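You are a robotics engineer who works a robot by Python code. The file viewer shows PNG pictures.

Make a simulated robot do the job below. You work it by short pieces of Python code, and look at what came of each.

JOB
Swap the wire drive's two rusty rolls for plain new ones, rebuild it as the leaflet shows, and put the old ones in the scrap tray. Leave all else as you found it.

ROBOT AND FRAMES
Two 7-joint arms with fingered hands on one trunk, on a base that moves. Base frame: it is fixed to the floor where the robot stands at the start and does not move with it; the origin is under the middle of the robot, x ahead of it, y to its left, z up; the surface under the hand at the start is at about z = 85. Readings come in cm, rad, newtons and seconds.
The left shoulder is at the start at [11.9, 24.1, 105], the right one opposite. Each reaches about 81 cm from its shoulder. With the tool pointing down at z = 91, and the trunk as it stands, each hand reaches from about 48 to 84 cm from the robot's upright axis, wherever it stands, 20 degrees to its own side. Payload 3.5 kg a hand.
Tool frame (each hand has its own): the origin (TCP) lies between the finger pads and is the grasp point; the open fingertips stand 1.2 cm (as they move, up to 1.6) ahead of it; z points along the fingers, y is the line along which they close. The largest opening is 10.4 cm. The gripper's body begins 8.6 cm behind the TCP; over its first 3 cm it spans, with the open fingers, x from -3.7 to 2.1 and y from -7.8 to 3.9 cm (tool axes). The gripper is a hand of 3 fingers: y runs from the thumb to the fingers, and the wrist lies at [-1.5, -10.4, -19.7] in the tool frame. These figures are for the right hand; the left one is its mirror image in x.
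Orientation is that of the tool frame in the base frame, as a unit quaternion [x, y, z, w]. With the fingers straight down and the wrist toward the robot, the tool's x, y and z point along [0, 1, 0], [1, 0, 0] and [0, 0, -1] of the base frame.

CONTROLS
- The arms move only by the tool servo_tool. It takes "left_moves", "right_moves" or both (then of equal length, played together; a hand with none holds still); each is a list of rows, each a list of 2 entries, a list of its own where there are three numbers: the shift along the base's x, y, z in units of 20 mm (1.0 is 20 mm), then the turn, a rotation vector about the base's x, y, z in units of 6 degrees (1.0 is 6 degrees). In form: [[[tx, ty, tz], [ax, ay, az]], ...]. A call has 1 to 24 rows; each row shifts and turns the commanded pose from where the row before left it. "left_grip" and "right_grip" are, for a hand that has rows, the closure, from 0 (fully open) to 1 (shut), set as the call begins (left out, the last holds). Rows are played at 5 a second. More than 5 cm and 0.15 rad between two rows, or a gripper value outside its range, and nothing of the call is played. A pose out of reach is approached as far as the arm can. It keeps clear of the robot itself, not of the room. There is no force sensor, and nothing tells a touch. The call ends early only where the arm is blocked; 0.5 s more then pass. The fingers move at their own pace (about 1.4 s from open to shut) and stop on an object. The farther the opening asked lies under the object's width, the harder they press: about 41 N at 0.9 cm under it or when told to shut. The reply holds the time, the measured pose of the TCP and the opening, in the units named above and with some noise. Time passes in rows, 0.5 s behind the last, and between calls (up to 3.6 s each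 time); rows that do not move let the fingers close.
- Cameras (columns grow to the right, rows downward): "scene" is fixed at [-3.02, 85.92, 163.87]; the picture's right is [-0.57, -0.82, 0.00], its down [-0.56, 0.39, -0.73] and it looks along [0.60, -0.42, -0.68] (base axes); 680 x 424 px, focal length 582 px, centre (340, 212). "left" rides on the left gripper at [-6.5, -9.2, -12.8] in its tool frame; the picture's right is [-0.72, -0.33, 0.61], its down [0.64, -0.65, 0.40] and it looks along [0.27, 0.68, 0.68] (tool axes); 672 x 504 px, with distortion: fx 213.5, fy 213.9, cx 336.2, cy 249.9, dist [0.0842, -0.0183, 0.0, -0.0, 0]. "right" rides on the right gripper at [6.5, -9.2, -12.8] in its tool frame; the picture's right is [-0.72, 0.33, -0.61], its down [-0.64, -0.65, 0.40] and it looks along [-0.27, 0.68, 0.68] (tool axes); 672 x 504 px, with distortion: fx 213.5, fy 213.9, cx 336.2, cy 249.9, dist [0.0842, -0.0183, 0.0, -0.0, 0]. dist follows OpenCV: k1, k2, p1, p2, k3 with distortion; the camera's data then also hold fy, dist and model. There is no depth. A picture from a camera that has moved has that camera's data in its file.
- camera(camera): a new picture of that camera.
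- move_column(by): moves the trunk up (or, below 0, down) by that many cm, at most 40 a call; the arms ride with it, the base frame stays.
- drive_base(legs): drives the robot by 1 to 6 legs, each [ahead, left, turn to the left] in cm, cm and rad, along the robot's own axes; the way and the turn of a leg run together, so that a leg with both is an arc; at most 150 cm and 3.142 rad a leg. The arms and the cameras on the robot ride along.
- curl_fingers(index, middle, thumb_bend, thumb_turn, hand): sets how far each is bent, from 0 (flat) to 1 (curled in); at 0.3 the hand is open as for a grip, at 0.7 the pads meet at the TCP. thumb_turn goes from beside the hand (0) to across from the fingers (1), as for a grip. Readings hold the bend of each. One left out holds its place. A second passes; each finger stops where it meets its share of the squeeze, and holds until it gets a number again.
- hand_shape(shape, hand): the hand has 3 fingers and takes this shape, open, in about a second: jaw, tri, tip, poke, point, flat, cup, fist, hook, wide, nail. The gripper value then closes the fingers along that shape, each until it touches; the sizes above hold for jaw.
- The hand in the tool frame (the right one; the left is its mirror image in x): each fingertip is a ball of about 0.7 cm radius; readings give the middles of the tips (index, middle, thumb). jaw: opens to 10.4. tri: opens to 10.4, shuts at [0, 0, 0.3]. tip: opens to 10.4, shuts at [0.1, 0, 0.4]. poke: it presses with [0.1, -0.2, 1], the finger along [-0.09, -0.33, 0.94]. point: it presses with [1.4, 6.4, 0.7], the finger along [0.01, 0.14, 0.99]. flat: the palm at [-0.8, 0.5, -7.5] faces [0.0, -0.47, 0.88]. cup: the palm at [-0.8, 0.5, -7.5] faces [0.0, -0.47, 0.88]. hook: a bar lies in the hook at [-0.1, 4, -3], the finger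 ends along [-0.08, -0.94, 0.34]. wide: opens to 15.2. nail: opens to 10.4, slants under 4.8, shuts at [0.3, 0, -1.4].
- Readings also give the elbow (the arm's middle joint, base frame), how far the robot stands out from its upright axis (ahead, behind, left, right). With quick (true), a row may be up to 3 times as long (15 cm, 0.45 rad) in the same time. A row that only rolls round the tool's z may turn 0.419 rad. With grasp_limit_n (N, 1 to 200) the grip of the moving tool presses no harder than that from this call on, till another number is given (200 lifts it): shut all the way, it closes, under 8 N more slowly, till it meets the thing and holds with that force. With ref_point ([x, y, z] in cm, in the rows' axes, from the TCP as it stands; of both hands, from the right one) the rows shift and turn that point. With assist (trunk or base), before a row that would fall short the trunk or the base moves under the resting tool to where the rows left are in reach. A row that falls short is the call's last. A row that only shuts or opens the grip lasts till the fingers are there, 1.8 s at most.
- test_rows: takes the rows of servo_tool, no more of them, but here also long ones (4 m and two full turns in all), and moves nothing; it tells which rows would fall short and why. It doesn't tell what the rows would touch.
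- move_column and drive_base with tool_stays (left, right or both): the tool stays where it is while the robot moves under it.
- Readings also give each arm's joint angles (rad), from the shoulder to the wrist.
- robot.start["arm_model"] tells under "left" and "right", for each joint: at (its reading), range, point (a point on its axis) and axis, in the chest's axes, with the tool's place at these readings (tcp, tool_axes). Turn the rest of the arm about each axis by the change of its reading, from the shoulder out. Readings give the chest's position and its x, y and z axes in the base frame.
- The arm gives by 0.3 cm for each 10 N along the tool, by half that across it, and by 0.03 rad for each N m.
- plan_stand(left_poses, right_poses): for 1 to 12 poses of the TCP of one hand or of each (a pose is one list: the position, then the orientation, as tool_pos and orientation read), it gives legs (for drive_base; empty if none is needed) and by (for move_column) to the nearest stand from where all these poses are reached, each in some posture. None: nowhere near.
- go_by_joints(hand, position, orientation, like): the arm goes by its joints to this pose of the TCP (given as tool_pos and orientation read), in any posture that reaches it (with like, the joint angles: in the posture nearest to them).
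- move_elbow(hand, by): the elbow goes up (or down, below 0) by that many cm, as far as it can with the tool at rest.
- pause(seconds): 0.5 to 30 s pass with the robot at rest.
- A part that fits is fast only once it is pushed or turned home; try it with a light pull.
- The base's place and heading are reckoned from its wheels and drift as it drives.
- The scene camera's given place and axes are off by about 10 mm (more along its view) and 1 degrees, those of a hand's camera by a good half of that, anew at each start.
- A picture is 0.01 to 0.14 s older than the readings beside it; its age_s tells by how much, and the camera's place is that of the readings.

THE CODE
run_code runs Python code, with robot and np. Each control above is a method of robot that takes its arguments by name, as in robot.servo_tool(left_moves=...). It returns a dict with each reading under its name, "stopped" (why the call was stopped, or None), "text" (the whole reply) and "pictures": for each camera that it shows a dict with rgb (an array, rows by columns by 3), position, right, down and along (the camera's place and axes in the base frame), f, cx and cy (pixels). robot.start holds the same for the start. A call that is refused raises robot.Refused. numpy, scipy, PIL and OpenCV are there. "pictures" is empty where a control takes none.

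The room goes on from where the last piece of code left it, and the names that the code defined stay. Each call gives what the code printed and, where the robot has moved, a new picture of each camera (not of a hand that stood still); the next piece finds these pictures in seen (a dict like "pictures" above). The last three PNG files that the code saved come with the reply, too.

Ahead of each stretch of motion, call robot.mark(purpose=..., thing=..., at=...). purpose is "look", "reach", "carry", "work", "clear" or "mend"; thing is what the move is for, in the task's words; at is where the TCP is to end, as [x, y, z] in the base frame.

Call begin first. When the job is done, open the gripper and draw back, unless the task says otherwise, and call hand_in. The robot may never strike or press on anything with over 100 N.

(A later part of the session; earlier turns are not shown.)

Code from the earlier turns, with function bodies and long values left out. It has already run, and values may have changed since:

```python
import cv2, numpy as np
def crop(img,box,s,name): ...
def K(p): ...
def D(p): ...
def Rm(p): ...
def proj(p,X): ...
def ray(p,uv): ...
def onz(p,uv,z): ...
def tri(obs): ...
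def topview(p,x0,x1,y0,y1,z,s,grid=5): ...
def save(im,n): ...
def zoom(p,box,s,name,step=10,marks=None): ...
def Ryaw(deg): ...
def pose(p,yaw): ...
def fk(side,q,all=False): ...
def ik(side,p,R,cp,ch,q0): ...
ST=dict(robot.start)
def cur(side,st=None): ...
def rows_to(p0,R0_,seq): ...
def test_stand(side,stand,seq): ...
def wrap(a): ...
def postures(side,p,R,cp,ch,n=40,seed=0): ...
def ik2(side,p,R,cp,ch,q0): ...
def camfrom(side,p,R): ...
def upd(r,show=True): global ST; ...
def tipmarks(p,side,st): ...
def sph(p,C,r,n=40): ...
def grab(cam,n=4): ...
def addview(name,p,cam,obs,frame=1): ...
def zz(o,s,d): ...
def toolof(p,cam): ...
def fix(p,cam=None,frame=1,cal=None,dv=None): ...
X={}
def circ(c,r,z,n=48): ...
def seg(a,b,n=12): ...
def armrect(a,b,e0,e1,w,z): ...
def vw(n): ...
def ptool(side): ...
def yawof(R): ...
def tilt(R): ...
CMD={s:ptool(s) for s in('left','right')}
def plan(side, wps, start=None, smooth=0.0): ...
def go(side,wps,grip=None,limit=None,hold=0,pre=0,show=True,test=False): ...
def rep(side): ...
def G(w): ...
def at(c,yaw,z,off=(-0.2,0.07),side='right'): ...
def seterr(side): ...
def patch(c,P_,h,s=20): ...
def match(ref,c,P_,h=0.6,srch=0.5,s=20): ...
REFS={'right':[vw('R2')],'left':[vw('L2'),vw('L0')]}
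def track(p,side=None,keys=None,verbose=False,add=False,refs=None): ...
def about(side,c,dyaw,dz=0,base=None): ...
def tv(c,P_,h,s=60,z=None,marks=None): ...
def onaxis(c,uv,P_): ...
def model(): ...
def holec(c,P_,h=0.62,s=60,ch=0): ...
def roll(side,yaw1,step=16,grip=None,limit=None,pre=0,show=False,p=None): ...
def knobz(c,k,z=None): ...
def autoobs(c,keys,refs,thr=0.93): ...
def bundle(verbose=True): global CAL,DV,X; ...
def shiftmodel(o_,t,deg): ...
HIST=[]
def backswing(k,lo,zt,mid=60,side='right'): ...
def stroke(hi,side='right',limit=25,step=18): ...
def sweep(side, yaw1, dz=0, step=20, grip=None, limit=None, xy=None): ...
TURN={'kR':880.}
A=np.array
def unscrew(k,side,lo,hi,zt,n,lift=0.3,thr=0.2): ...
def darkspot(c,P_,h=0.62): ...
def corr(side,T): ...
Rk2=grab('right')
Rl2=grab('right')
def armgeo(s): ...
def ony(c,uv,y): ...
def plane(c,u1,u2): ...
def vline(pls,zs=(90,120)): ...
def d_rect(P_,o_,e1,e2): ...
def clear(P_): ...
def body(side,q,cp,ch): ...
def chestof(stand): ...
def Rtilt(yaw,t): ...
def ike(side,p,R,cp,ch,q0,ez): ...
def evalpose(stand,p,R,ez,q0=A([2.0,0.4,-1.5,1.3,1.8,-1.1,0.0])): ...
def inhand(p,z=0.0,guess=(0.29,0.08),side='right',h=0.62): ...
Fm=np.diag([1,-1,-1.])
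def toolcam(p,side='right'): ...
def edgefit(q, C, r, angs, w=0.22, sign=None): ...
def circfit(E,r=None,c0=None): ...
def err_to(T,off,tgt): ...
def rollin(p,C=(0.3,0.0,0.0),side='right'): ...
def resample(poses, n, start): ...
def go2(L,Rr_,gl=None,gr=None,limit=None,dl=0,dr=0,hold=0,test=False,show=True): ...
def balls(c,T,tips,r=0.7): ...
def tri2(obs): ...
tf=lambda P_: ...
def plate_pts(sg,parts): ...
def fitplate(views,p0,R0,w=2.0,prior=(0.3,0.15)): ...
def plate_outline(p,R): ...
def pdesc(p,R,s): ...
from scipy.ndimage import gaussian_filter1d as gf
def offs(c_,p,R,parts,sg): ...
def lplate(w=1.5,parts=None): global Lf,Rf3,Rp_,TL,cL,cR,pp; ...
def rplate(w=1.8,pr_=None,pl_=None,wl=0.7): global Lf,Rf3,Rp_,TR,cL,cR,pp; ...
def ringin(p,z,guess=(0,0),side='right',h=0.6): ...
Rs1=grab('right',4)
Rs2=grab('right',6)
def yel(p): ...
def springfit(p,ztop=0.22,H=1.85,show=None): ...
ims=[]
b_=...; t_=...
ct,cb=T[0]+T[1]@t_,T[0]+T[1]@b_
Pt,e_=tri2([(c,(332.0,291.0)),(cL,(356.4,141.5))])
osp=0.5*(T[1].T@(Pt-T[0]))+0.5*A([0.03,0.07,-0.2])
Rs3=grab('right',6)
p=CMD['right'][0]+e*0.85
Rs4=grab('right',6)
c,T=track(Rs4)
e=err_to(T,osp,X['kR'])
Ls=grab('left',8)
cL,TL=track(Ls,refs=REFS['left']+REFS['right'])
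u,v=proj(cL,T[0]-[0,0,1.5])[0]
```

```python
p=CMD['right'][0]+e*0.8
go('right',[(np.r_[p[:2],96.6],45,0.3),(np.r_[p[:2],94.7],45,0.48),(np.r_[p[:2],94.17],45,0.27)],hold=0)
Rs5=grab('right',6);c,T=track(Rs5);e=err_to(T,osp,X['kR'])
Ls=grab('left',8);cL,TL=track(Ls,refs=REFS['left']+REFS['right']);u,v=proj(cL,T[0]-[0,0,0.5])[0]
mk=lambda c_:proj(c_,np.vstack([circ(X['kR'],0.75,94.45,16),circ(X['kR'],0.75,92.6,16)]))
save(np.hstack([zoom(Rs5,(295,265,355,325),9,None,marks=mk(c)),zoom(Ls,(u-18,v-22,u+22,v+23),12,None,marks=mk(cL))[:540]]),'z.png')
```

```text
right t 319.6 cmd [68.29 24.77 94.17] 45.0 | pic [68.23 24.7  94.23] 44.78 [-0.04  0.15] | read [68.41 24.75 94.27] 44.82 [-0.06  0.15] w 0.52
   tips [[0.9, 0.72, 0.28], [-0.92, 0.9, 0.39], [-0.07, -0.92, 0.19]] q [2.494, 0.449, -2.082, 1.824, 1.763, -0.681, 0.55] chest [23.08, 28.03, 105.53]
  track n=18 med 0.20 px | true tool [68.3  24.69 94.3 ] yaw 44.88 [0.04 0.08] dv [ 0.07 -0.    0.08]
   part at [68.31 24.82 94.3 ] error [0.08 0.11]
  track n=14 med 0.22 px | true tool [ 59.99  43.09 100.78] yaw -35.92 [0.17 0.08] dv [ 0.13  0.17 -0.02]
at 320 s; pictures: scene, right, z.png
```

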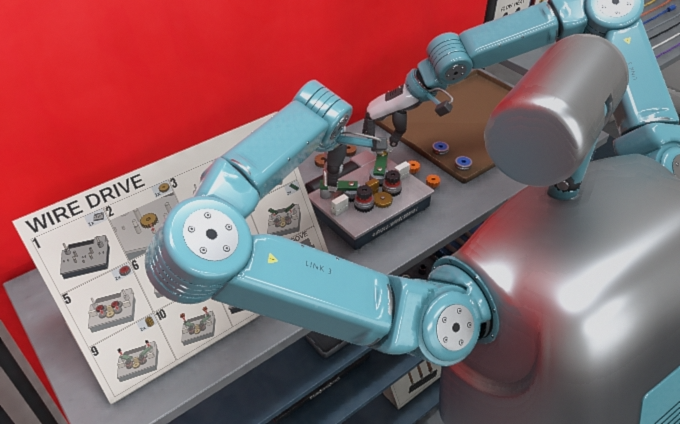

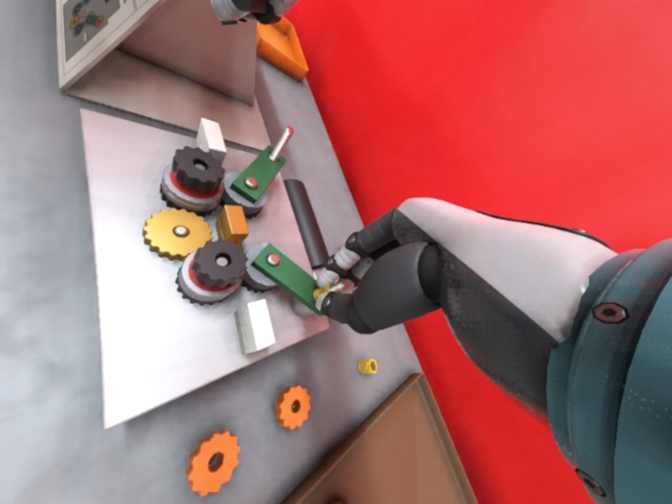

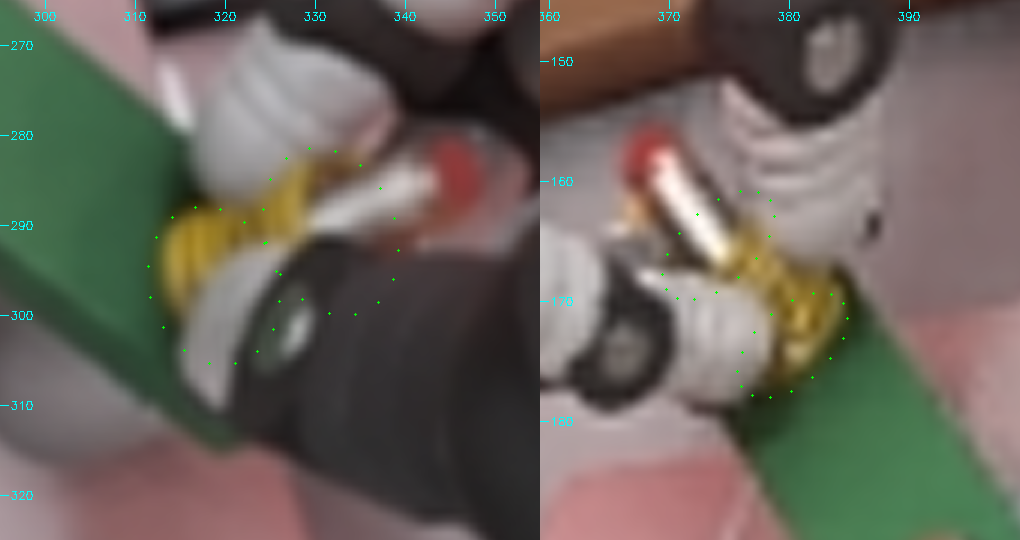

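```python
p=CMD['right'][0].copy()
robot.mark(purpose='clear',thing='right spring',at=(p+[0,0,3.4]).tolist())
go('right',[(p+[0.05,0.08,1.0],45,1.0),(p+[0.1,0.1,3.4],45,1.3)],grip=G(3.0),pre=1,show=False)
Rs6=grab('right',5);c,T=track(Rs6)
save(zoom(Rs6,(275,270,345,335),9,None,marks=mk(c)),'z2.png')
sL=A([77.73,16.62,86.98]);robot.mark(purpose='reach',thing='left spring',at=[77.73,16.62,86.75])
go2([((54,49,102.5),-33,2.5),((50,58,104),-30,2.5)],[((71.5,22,97.5),45,2.5),((76.8,17.4,93),45,3),(np.r_[sL[:2],88.8],45,2)],hold=1)
Rr=grab('right',5);c=fix(Rr);T=toolof(Rr,'right');Q=darkspot(c,sL,0.6);print(Q,T[1].T@(Q-T[0]))
zoom(Rr,(280,245,370,335),8,'z.png',marks=np.vstack([proj(c,circ(Q,0.75,z,20)) for z in(86.98,85.08)]));
```

```text
track n=18 med 0.23 px | true tool [68.27 24.91 97.76] yaw 44.80 [-0.06  0.16] dv [ 0.06 -0.05  0.11]
left t 324.3 cmd [ 50.  58. 104.] -30.0 | pic [ 49.8   58.28 103.86] -30.38 [-0.04  0.04] | read [ 49.81  58.37 103.93] -30.25 [0.2  0.11] w 3.47
   tips [[-0.82, 2.37, 0.47], [0.9, 2.36, 0.34], [0.02, -2.49, 0.32]] q [-0.016, 1.559, 1.157, 2.346, 1.977, -1.557, 0.374] chest [23.13, 28.07, 105.56]
right t 324.3 cmd [77.73 16.62 88.8 ] 45.0 | pic [77.85 16.56 88.88] 44.79 [-0.03  0.12] | read [77.82 16.63 88.82] 44.82 [-0.06  0.15] w 2.9
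   tips [[0.88, 2.26, 0.46], [-0.93, 2.12, 0.37], [-0.09, -2.26, 0.24]] q [2.232, 0.539, -2.049, 1.466, 1.916, -0.696, 0.024] chest [23.13, 28.07, 105.56]
[77.84 16.66 86.98] [0.08 0.06 1.9 ]
at 324 s; pictures: scene, right, left, z2.png, z.png
```

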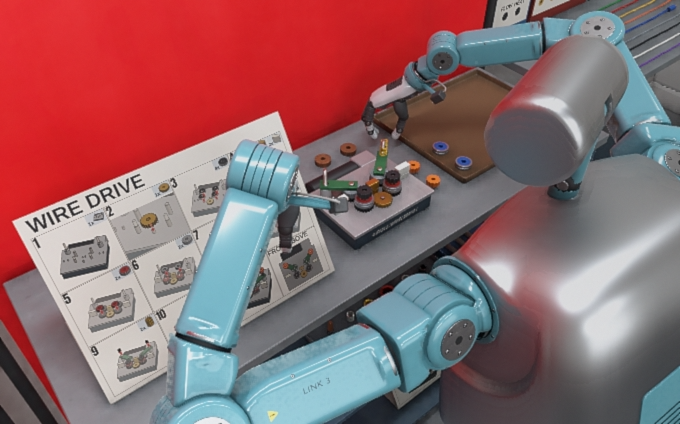

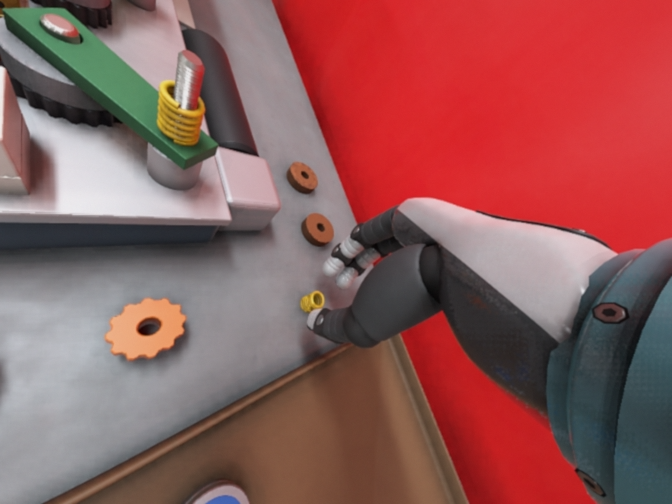

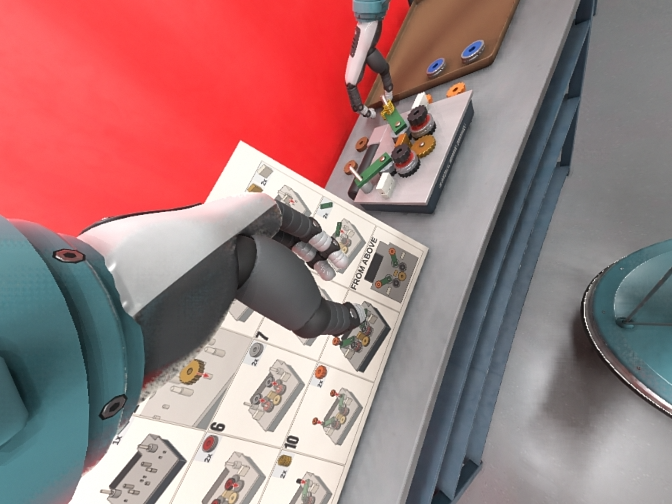

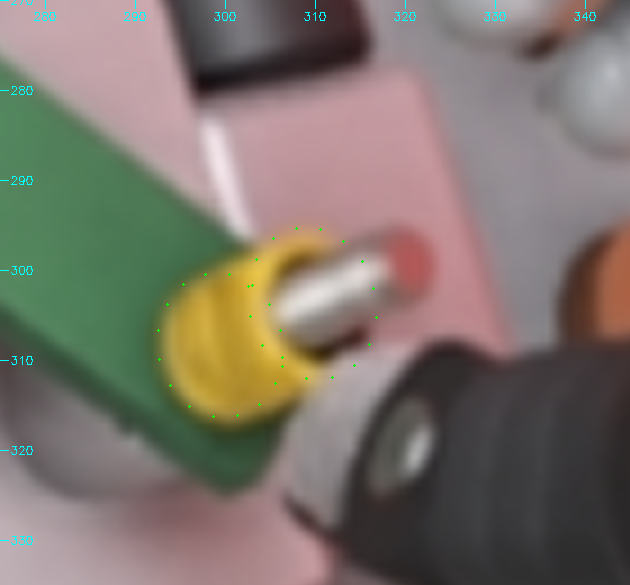

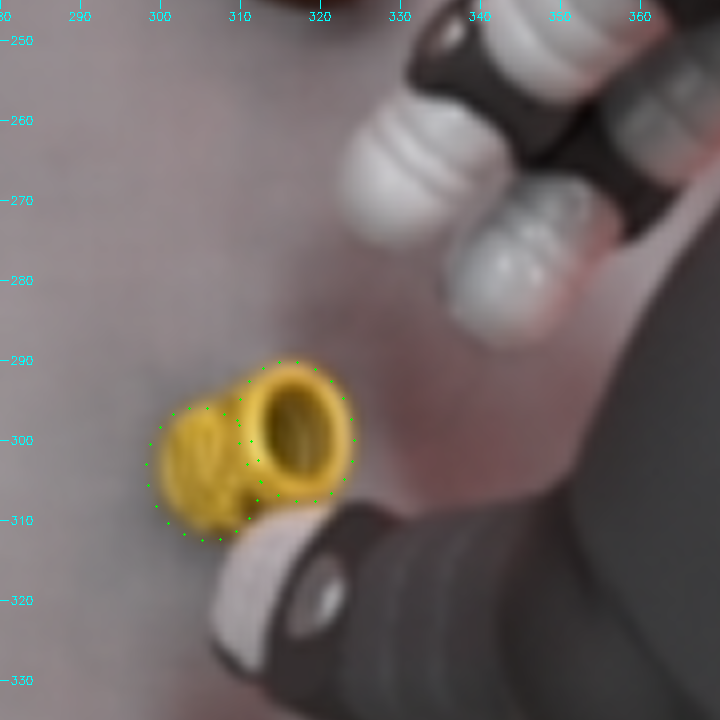

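```python
p=CMD['right'][0]+T[1]@A([0.05,0.04,0]);p[2]=86.62
go('right',[(p,45,0.75)],show=False)
go('right',[],grip=1.0,limit=5,hold=2)
Rt1=grab('right',4);t_,b_,mk1=springfit(Rt1)
robot.mark(purpose='carry',thing='left spring onto the left post',at=np.r_[X['kL'][:2],94.25].tolist())
kl=np.r_[X['kL'][:2]+[-0.05,-0.03],98.6]
if ST['right_grip_width']>0.45:
    go('right',[(p+[0,0,1.0],45,0.8),(p+[-0.5,1,7],45,2.4),((74.5,25,98.5),45,3.3),((68.6,37.3,99.4),45,3.5),(kl+[0.15,-0.4,0.5],45,2.5),(kl,45,1.0)],hold=1)
Rt2=grab('right',6);c,T=track(Rt2);t_,b_,mk2=springfit(Rt2);e=err_to(T,osp,X['kL'])
Ls=grab('left',8);cL,TL=track(Ls,refs=REFS['left']+REFS['right']);u,v=proj(cL,T[0]-[0,0,1.5])[0]
save(np.hstack([zoom(Rs2,(295,265,350,325),8,None),zoom(Rt2,(295,265,350,325),8,None),zoom(Ls,(u-18,v-20,u+22,v+20),12,None)[:480]]),'z.png')
```

```text
right t 326.9 cmd [77.72 16.68 86.62] 45.0 | pic [77.83 16.76 86.81] 44.75 [-0.07  0.13] | read [77.91 16.76 86.82] 44.82 [-0.06  0.15] w 0.65
   tips [[0.86, 1.25, 0.39], [-0.87, 0.92, 0.43], [0.07, -1.17, 0.3]] q [2.197, 0.538, -2.061, 1.475, 1.88, -0.658, 0.044] chest [23.13, 28.06, 105.56]
   spring top [0.26 0.16] bottom [0.2  0.13] 14 11
right t 330.1 cmd [67.39 39.6  98.6 ] 45.0 | pic [67.42 39.67 98.78] 44.70 [0.  0.1] | read [67.41 39.57 98.81] 44.82 [-0.11  0.04] w 0.64
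   tips [[0.86, 1.25, 0.39], [-0.87, 0.92, 0.43], [0.02, -1.19, 0.25]] q [2.498, 0.01, -1.95, 1.45, 1.909, -0.791, 0.625] chest [23.04, 28.0, 105.77]
  track n=11 med 0.17 px | true tool [67.39 39.55 98.71] yaw 44.68 [-0.03  0.18] dv [-0.03 -0.12 -0.06]
   spring top [0.27 0.13] bottom [0.2  0.12] 13 12
   part at [67.4  39.67 98.71] error [ 0.04 -0.04]
  track n=9 med 0.21 px | true tool [ 49.89  58.36 103.8 ] yaw -29.80 [0.12 0.11] dv [ 0.03  0.   -0.03]
at 330 s; pictures: scene, right, z.png
```

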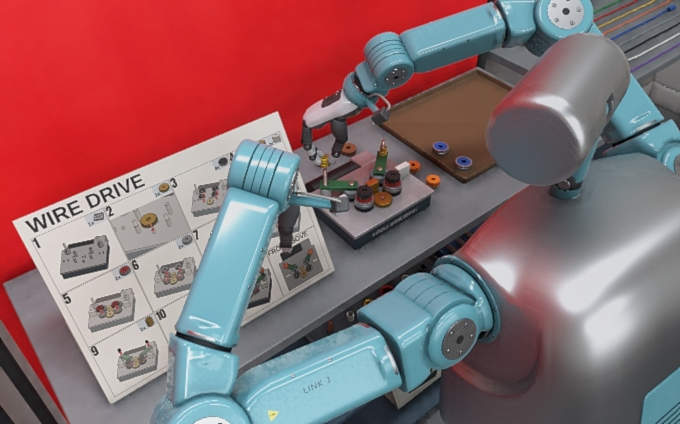

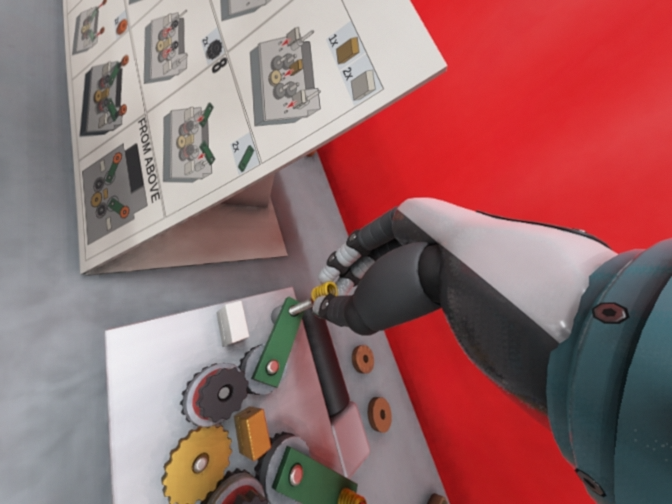

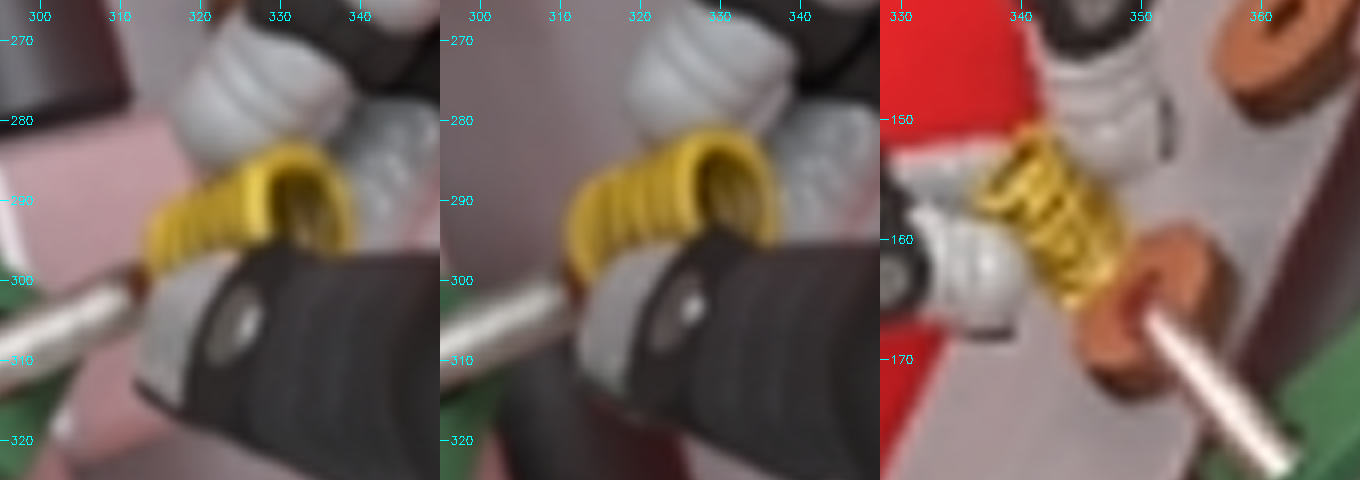

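```python
Pt,e_=tri2([(c,(330.2,289.5)),(cL,(339.3,154.5))]);print(Pt,e_,T[1].T@(Pt-T[0]))
q=toolcam(Rt2);d=Fm@(onz(q,(330.2,289.5),0.22)-onz(q,(332.0,291.0),0.22));print(d)
osp2=osp+d;osp2[2]=0;print(osp2)
e=err_to(T,osp2,X['kL']);p=CMD['right'][0]+e-[0.05,0,0];p[2]=97.8
go('right',[(p,45,0.4)],hold=1)
Rt3=grab('right',6);c,T=track(Rt3);e=err_to(T,osp2,X['kL'])
Ls=grab('left',8);cL,TL=track(Ls,refs=REFS['left']+REFS['right']);u,v=proj(cL,T[0]-[0,0,1.5])[0]
save(np.hstack([zoom(Rt3,(290,265,350,325),9,None,marks=proj(c,np.vstack([circ(X['kL'],0.39,z,12) for z in(92.6,95.9)]))),zoom(Ls,(u-18,v-22,u+22,v+23),12,None,marks=proj(cL,np.vstack([circ(X['kL'],0.39,z,12) for z in(92.6,95.9)])))[:540]]),'z.png')
```

```text
[67.31 39.88 98.93] [[0.3, -0.2], [0.2, 0.0]] [ 0.3   0.18 -0.21]
[0.2 0.  0. ]
[0.28 0.09 0.  ]
   part at [67.26 39.81 98.71] error [ 0.18 -0.18]
right t 331.0 cmd [67.52 39.42 97.8 ] 45.0 | pic [67.56 39.49 98.  ] 44.81 [-0.08  0.15] | read [67.59 39.49 97.86] 44.82 [-0.06  0.15] w 0.64
   tips [[0.86, 1.25, 0.39], [-0.87, 0.92, 0.43], [0.02, -1.19, 0.25]] q [2.484, 0.014, -1.962, 1.459, 1.89, -0.773, 0.634] chest [23.05, 28.01, 105.77]
  track n=9 med 0.07 px | true tool [67.64 39.4  97.85] yaw 44.69 [0.06 0.15] dv [ 0.08 -0.09 -0.16]
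   part at [67.51 39.66 97.85] error [-0.07 -0.03]
  track n=10 med 0.23 px | true tool [ 49.9   58.36 103.81] yaw -29.79 [0.13 0.11] dv [ 0.04  0.   -0.03]
at 331 s; pictures: scene, right, z.png
```

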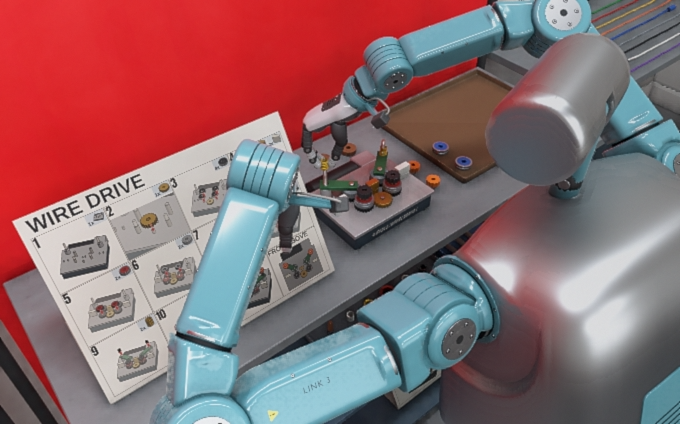

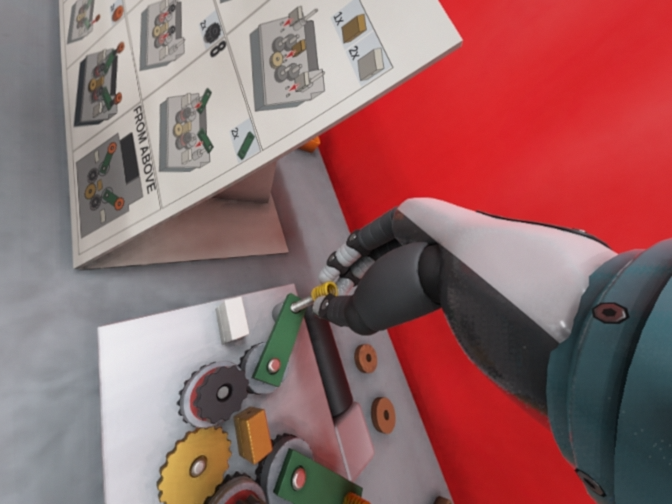

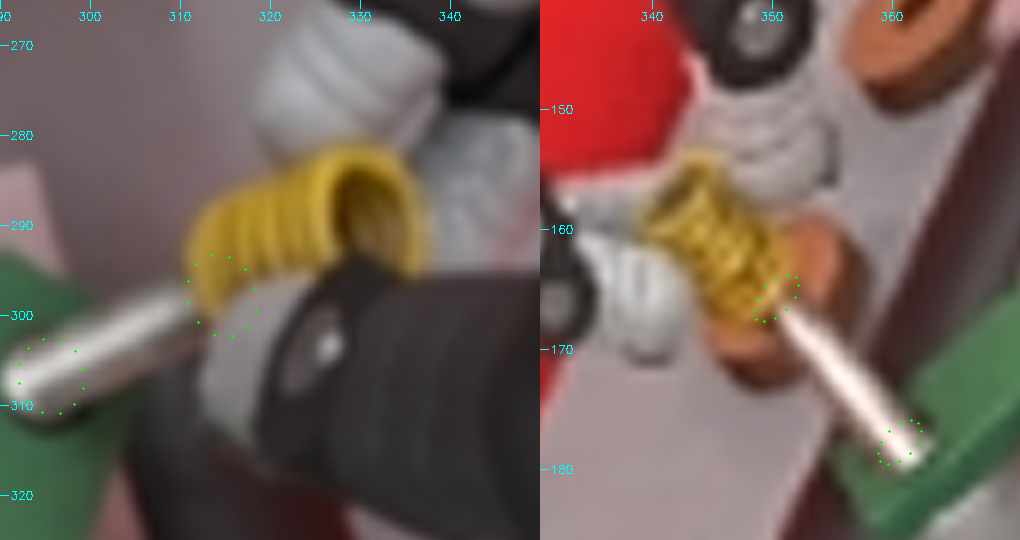

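```python
p=CMD['right'][0]+e*1.1
go('right',[(np.r_[p[:2],96.8],45,0.22)],hold=0,show=False)
Rt4=grab('right',6);c,T=track(Rt4);e=err_to(T,osp2,X['kL']);t4,b4,_=springfit(Rt4)
ims=[zoom(Rt4,(295,265,355,325),8,None)]
if np.linalg.norm(t4-t_)<0.15 and T[0][2]<97.1:
    p=CMD['right'][0]+e*0.6
    go('right',[(np.r_[p[:2],96.5],45,0.3),(np.r_[p[:2],94.7],45,0.46),(np.r_[p[:2],94.17],45,0.27)],hold=0)
    Rt5=grab('right',6);c,T=track(Rt5);e=err_to(T,osp2,X['kL'])
    ims.append(zoom(Rt5,(295,265,355,325),8,None));ims.append(zoom(Rk2,(295,265,355,325),8,None))
save(np.hstack(ims),'z.png')
```

```text
track n=9 med 0.10 px | true tool [67.47 39.25 96.86] yaw 44.67 [0.1  0.16] dv [0.06 0.02 0.  ]
   part at [67.34 39.51 96.86] error [0.1  0.12]
   spring top [0.11 0.2 ] bottom [0.22 0.27] 5 8
at 332 s; pictures: scene, right, z.png
```

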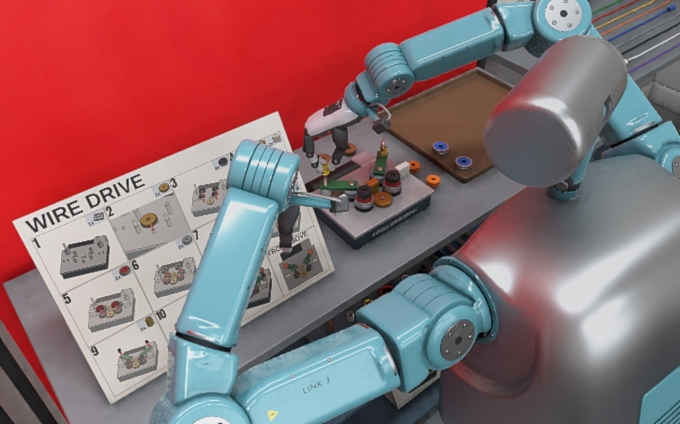

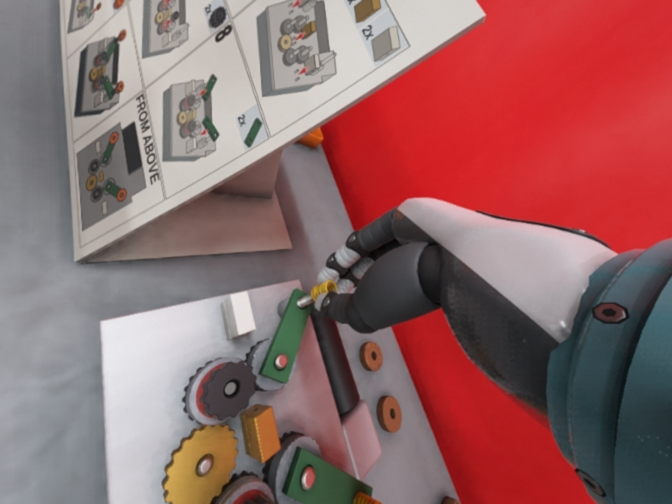

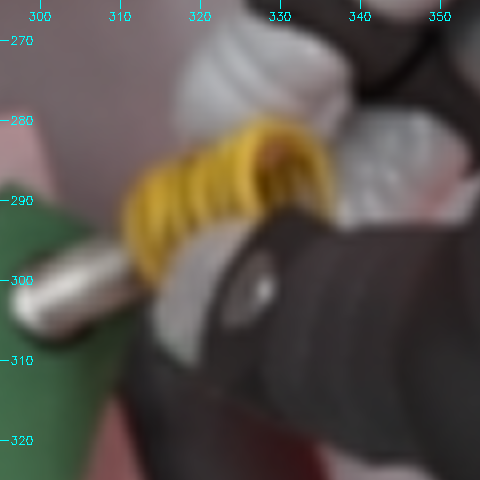

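```python
p=CMD['right'][0]+e*0.55
go('right',[(np.r_[p[:2],96.5],45,0.3),(np.r_[p[:2],94.7],45,0.46),(np.r_[p[:2],94.25],45,0.25)],hold=0)
Rt5=grab('right',6);c,T=track(Rt5);e=err_to(T,osp2,X['kL'])
mkL=lambda c_:proj(c_,np.vstack([circ(X['kL'],0.75,94.45,16),circ(X['kL'],0.75,92.6,16)]))
save(np.hstack([zoom(Rt5,(295,265,355,325),8,None,marks=mkL(c)),zoom(Rk2,(295,265,355,325),8,None,marks=mkL(track(Rk2)[0]))]),'z.png')
```

```text
right t 334.4 cmd [67.5  39.45 94.25] 45.0 | pic [67.41 39.3  94.52] 44.87 [-0.08  0.05] | read [67.36 39.36 94.46] 44.82 [-0.06  0.15] w 0.55
   tips [[0.89, 0.94, 0.43], [-0.94, 0.45, 0.24], [0.02, -0.89, 0.19]] q [2.482, 0.0, -2.033, 1.518, 1.841, -0.682, 0.71] chest [23.28, 28.07, 105.48]
  track n=8 med 0.25 px | true tool [67.45 39.28 94.42] yaw 44.73 [0.12 0.09] dv [ 0.05 -0.02 -0.1 ]
   part at [67.32 39.54 94.42] error [0.12 0.09]
  track n=8 med 0.31 px | true tool [67.38 39.49 94.27] yaw 44.96 [0.04 0.32] dv [ 0.1  -0.02  0.17]
at 334 s; pictures: scene, right, z.png
```

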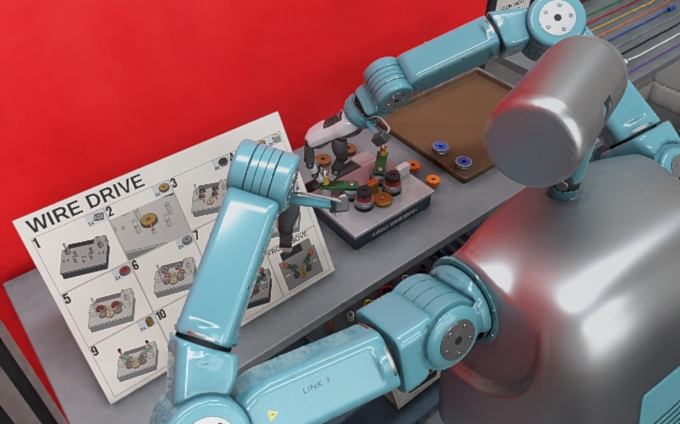

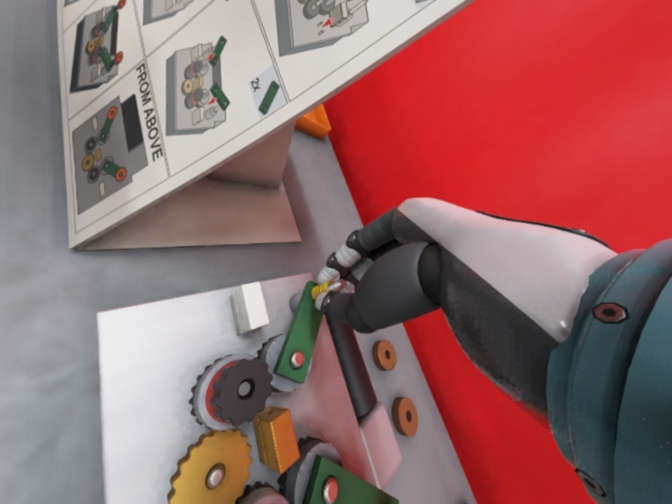

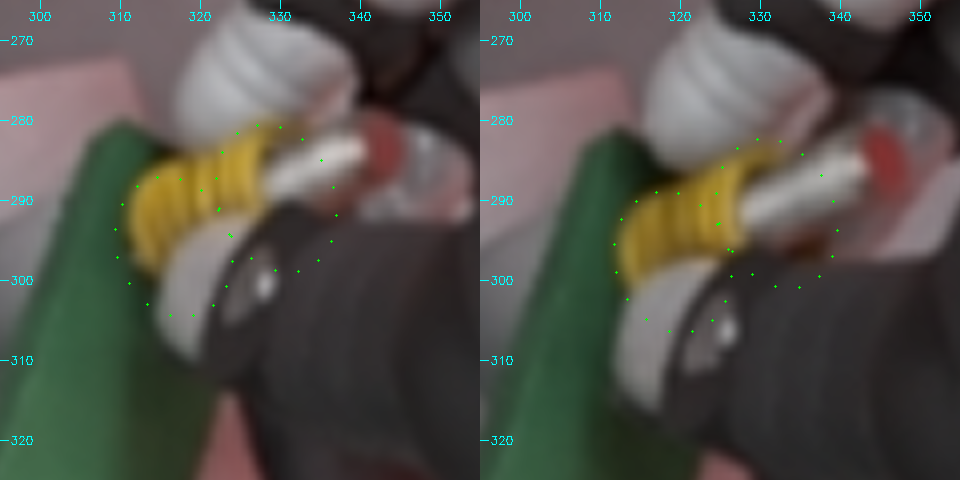

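```python
p=CMD['right'][0].copy()
robot.mark(purpose='clear',thing='left spring',at=(p+[0,0,3.4]).tolist())
go('right',[(p+[0.02,0.1,1.0],45,1.0),(p+[0,0.1,3.4],45,1.3)],grip=G(3.0),pre=1,show=False)
Rt6=grab('right',5);c,T=track(Rt6)
save(zoom(Rt6,(275,270,345,335),9,None,marks=mkL(c)),'z2.png')
kP=A([67.15,17.07,87.13]);robot.mark(purpose='reach',thing='left orange knob',at=[67.15,17.07,86.8])
go('right',[((67.6,36,99.2),45,2.5),((67.6,24,99.2),45,4),((67.3,18.2,96),45,3.3),(np.r_[kP[:2],89.2],45,2.4)],grip=G(4.0),hold=1)
Rr=grab('right',5);c=fix(Rr);T=toolof(Rr,'right');Q=darkspot(c,kP,0.62);print(Q,T[1].T@(Q-T[0]))
zoom(Rr,(275,245,365,335),8,'z.png',marks=np.vstack([proj(c,circ(Q,1.45,87.13,24)),proj(c,circ(Q,0.45,87.13,12))]));
```

```text
track n=10 med 0.08 px | true tool [67.52 39.41 97.78] yaw 44.69 [-0.01  0.15] dv [ 0.   -0.15 -0.07]
right t 339.7 cmd [67.15 17.07 89.2 ] 45.0 | pic [67.06 17.25 89.3 ] 44.89 [-0.09  0.15] | read [67.05 17.21 89.3 ] 44.82 [-0.06  0.15] w 3.85
   tips [[0.91, 2.67, 0.46], [-0.87, 2.69, 0.41], [-0.05, -2.77, 0.28]] q [2.447, 0.691, -2.168, 1.995, 1.6, -0.632, 0.517] chest [23.19, 27.93, 105.37]
[67.24 17.16 87.13] [-0.19  0.07  2.17]
at 340 s; pictures: scene, right, z2.png, z.png
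```

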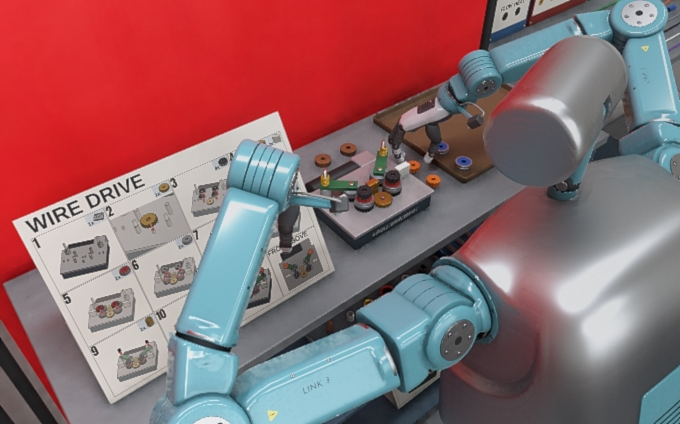

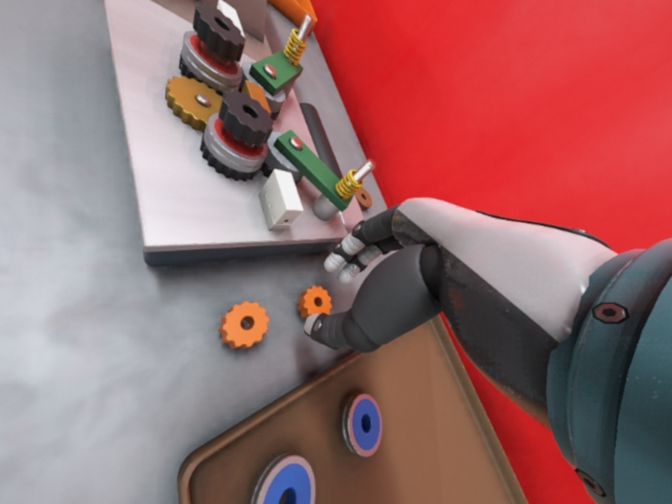

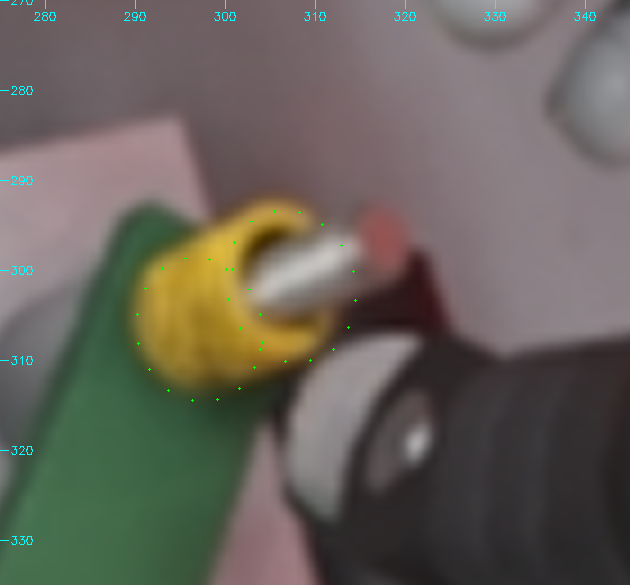

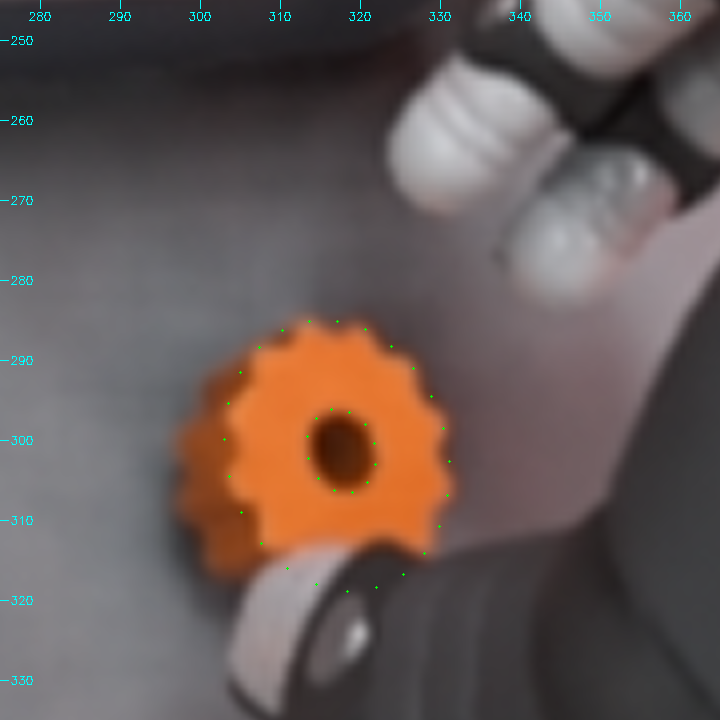

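```python
p=CMD['right'][0]+T[1]@A([-0.19,0.07,0])*0.85;p[2]=86.68
go('right',[(p+[0,0,1.3],45,1.2),(p,45,0.65)],show=False)
go('right',[],grip=G(1.5),limit=14,hold=2)
Ku1=grab('right',4);o1,q=ringin(Ku1,-0.32,(0,0));print('in hand',o1)
robot.mark(purpose='carry',thing='left orange knob onto the left post',at=np.r_[X['kL'][:2],96.6].tolist())
YK=113.0;kl=np.r_[X['kL'][:2],99.0]
W=[(p+[0,0,1.0],45,0.8),(p+[0,0,7],52,2.4),((67.0,19.5,99.3),64,2.8),((66.8,27,100),85,3),((67.3,37.5,100),108,3),(kl+[0,-0.3,0.5],YK,2.5),(kl,YK,1.0)]
go('right',W,test=True)
if ST['right_grip_width']>1.7 and np.linalg.norm(o1[:2])<0.3:
    go('right',W,hold=1)
Ku2=grab('right',6);c,T=track(Ku2);o2,q=ringin(Ku2,-0.32,(0,0));print('in hand',o2);e=err_to(T,o2,X['kL'])
Ls=grab('left',8);cL,TL=track(Ls,refs=REFS['left']+REFS['right']);u,v=proj(cL,T[0]-[0,0,1.5])[0]
save(np.hstack([zoom(Ku1,(295,260,360,325),7.4,None)[:480],zoom(Ku2,(295,260,360,325),7.4,None)[:480],zoom(Ls,(u-20,v-20,u+20,v+20),12,None)[:480]]),'z.png')
```

```text
right t 342.2 cmd [67.31 17.   86.68] 45.0 | pic [67.25 16.94 86.86] 44.79 [-0.06  0.14] | read [67.14 17.12 86.86] 44.82 [-0.06  0.15] w 2.22
   tips [[0.88, 1.85, 0.4], [-0.9, 1.68, 0.31], [-0.02, -1.59, 0.22]] q [2.398, 0.689, -2.192, 1.998, 1.51, -0.595, 0.565] chest [23.21, 27.93, 105.36]
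in hand [ 0.12  0.23 -0.32]
every row is in reach
right t 346.1 cmd [67.44 39.63 99.  ] 113.0 | pic [67.39 39.65 98.74] 112.76 [-0.18  0.04] | read [67.33 39.65 98.9 ] 112.73 [-0.25  0.07] w 2.05
   tips [[0.88, 1.85, 0.4], [-0.9, 1.66, 0.41], [-0.07, -1.58, 0.25]] q [2.126, -0.169, -1.559, 0.689, 2.344, -1.449, -1.079] chest [23.25, 28.02, 105.54]
  track n=12 med 0.14 px | true tool [67.49 39.58 98.83] yaw 112.72 [-0.22  0.03] dv [ 0.1  -0.07  0.09]
in hand [ 0.06  0.2  -0.32]
   part at [67.36 39.74 99.16] error [ 0.08 -0.11]
  track n=9 med 0.25 px | true tool [ 49.88  58.37 103.81] yaw -29.81 [0.14 0.11] dv [ 0.03  0.01 -0.02]
at 346 s; pictures: scene, right, z.png
```

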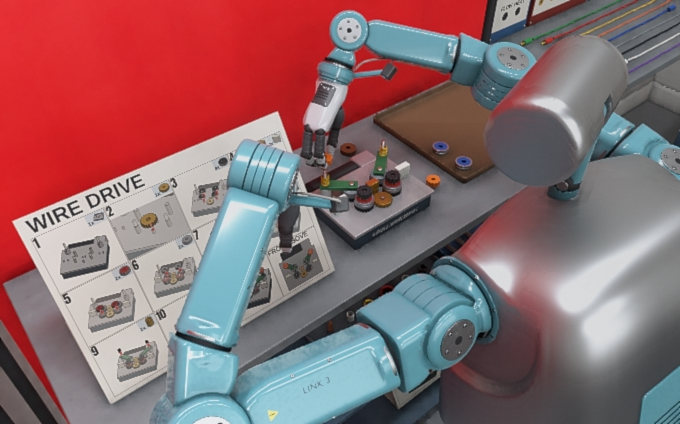

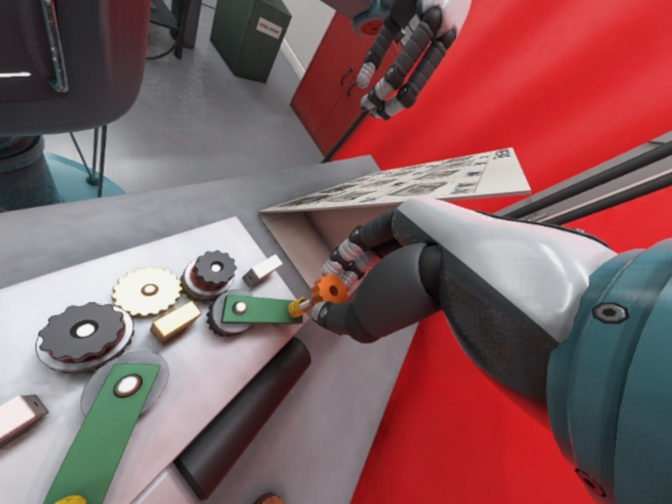

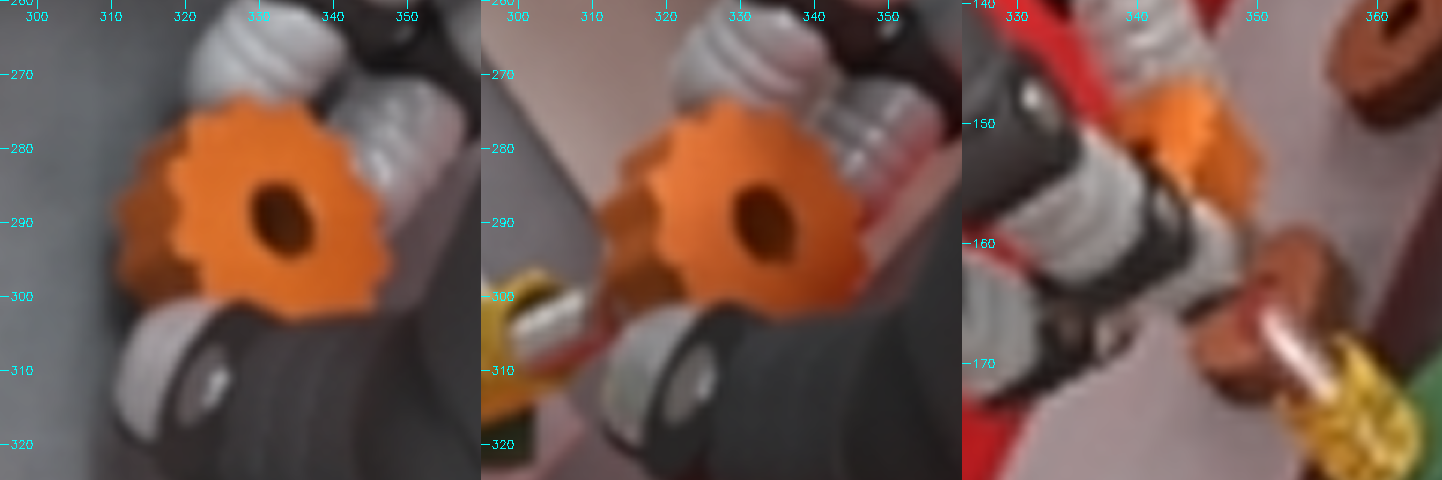

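```python
Pt,e_=tri2([(c,(333.3,290.3)),(cL,(340.2,152.5))]);print(Pt,e_,T[1].T@(Pt-T[0]))
ok_=A([0.05,0.21,0]);e=err_to(T,ok_,X['kL'])
p=CMD['right'][0]+e*0.8;p[2]=98.15
go('right',[(p,YK,0.43)],hold=1)
Ku3=grab('right',6);c,T=track(Ku3);o2,q=ringin(Ku3,-0.3,(0,0));print('in hand',o2);e=err_to(T,ok_,X['kL'])
Ls=grab('left',8);cL,TL=track(Ls,refs=REFS['left']+REFS['right']);u,v=proj(cL,T[0]-[0,0,1.5])[0]
mp=lambda c_,k:proj(c_,np.vstack([circ(X[k],0.39,z,12) for z in(94.5,95.9)]))
save(np.hstack([zoom(Ku3,(285,260,360,325),7.4,None,marks=mp(c,'kL'))[:480],zoom(Ls,(u-20,v-20,u+20,v+20),12,None,marks=mp(cL,'kL'))[:480]]),'z.png')
```

```text
[67.27 39.67 99.11] [[-1.2, -0.2], [-0.6, 0.1]] [ 0.16  0.17 -0.27]
   part at [67.36 39.75 98.84] error [ 0.08 -0.12]
right t 346.7 cmd [67.5  39.53 98.15] 113.0 | pic [67.58 39.59 98.27] 112.60 [-0.16  0.12] | read [67.46 39.6  98.07] 112.73 [0. 0.] w 2.05
   tips [[0.88, 1.85, 0.4], [-0.9, 1.66, 0.41], [-0.07, -1.58, 0.25]] q [2.115, -0.161, -1.56, 0.707, 2.335, -1.435, -1.077] chest [23.26, 28.01, 105.54]
  track n=12 med 0.13 px | true tool [67.6  39.49 98.2 ] yaw 112.58 [-0.12  0.09] dv [ 0.02 -0.1  -0.06]
in hand [ 0.05  0.22 -0.3 ]
   part at [67.47 39.66 98.2 ] error [-0.03 -0.03]
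  track n=8 med 0.30 px | true tool [ 49.87  58.38 103.8 ] yaw -29.76 [0.12 0.07] dv [ 0.01  0.02 -0.04]
at 347 s; pictures: scene, right, z.png
```

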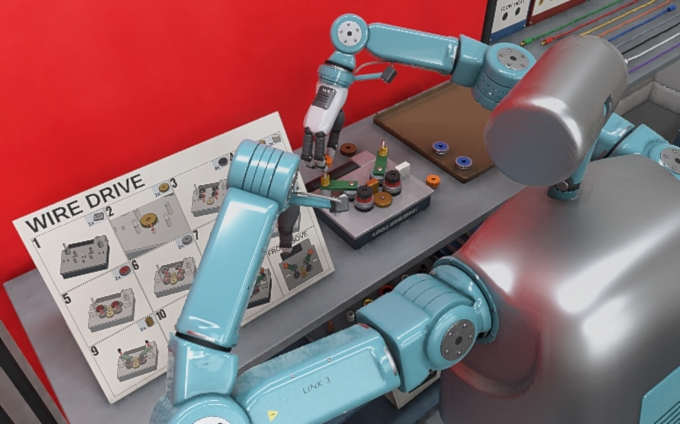

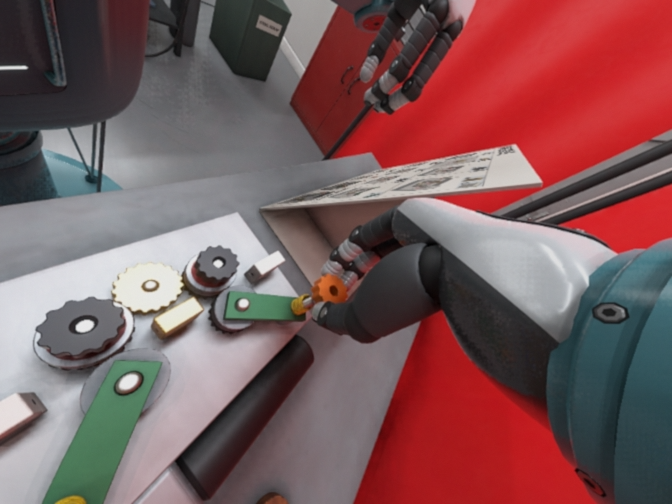

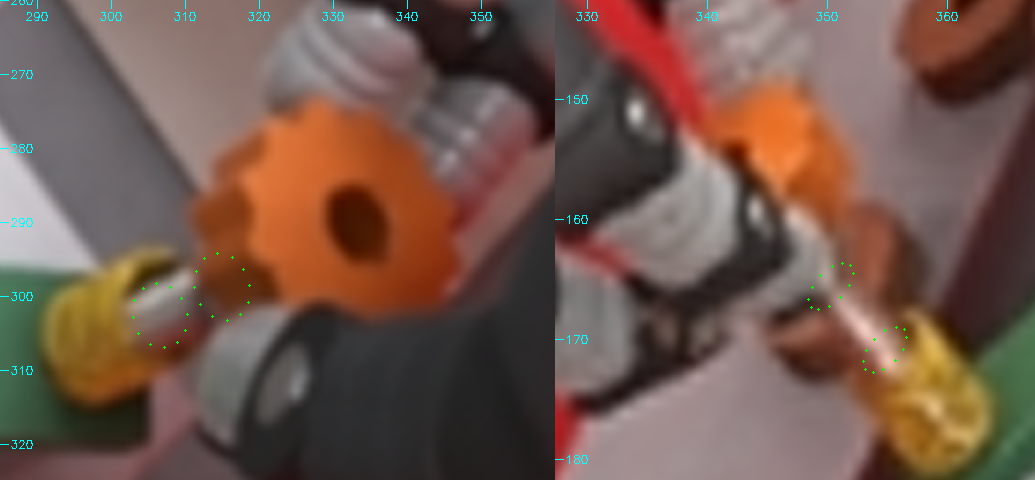

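```python
p=CMD['right'][0]+e*0.5;p[2]=97.2
go('right',[(p,YK,0.2)],hold=0)
Ku4=grab('right',6);c,T=track(Ku4);o2,q=ringin(Ku4,-0.3,(0,0));print('in hand',o2);e=err_to(T,o2,X['kL']);print(knobz(c,'kL',T[0][2]+0.3))
Ls=grab('left',8);cL,TL=track(Ls,refs=REFS['left']+REFS['right']);u,v=proj(cL,T[0]-[0,0,1.5])[0]
save(np.hstack([zoom(Ku4,(285,260,360,325),7.4,None,marks=mp(c,'kL'))[:480],zoom(Ls,(u-20,v-20,u+20,v+20),12,None,marks=mp(cL,'kL'))[:480]]),'z.png')
print([(k,round(float(z),2)) for k,z,_ in HIST],TURN)
```

```text
right t 348.2 cmd [67.49 39.52 97.2 ] 113.0 | pic [67.53 39.63 97.28] 112.66 [-0.21 -0.02] | read [67.5  39.53 97.31] 112.73 [-0.11 -0.02] w 1.76
   tips [[0.97, 1.49, 0.29], [-0.87, 1.46, 0.27], [-0.03, -1.33, 0.14]] q [2.098, -0.15, -1.562, 0.73, 2.325, -1.419, -1.077] chest [23.26, 28.01, 105.54]
  track n=12 med 0.11 px | true tool [67.63 39.48 97.35] yaw 112.57 [-0.19 -0.01] dv [ 0.1  -0.15  0.07]
in hand [-0.03 -0.19 -0.3 ]
   part at [67.73 39.31 97.65] error [-0.29  0.32]
(array([67.4 , 39.64, 97.72]), np.float64(0.03710044561620772))
  track n=9 med 0.25 px | true tool [ 49.89  58.37 103.81] yaw -29.79 [0.12 0.09] dv [ 0.03  0.01 -0.03]
[('kR', 96.72), ('kR', 96.8), ('kR', 96.88), ('kR', 97.32), ('kL', 96.64), ('kL', 96.7), ('kL', 96.73), ('kL', 96.79), ('kL', 96.82), ('kL', 96.88), ('kL', 96.9), ('kL', 97.18)] {'kR': 1260.0, 'kL': 1197.0}
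at 348 s; pictures: scene, right, z.png
```

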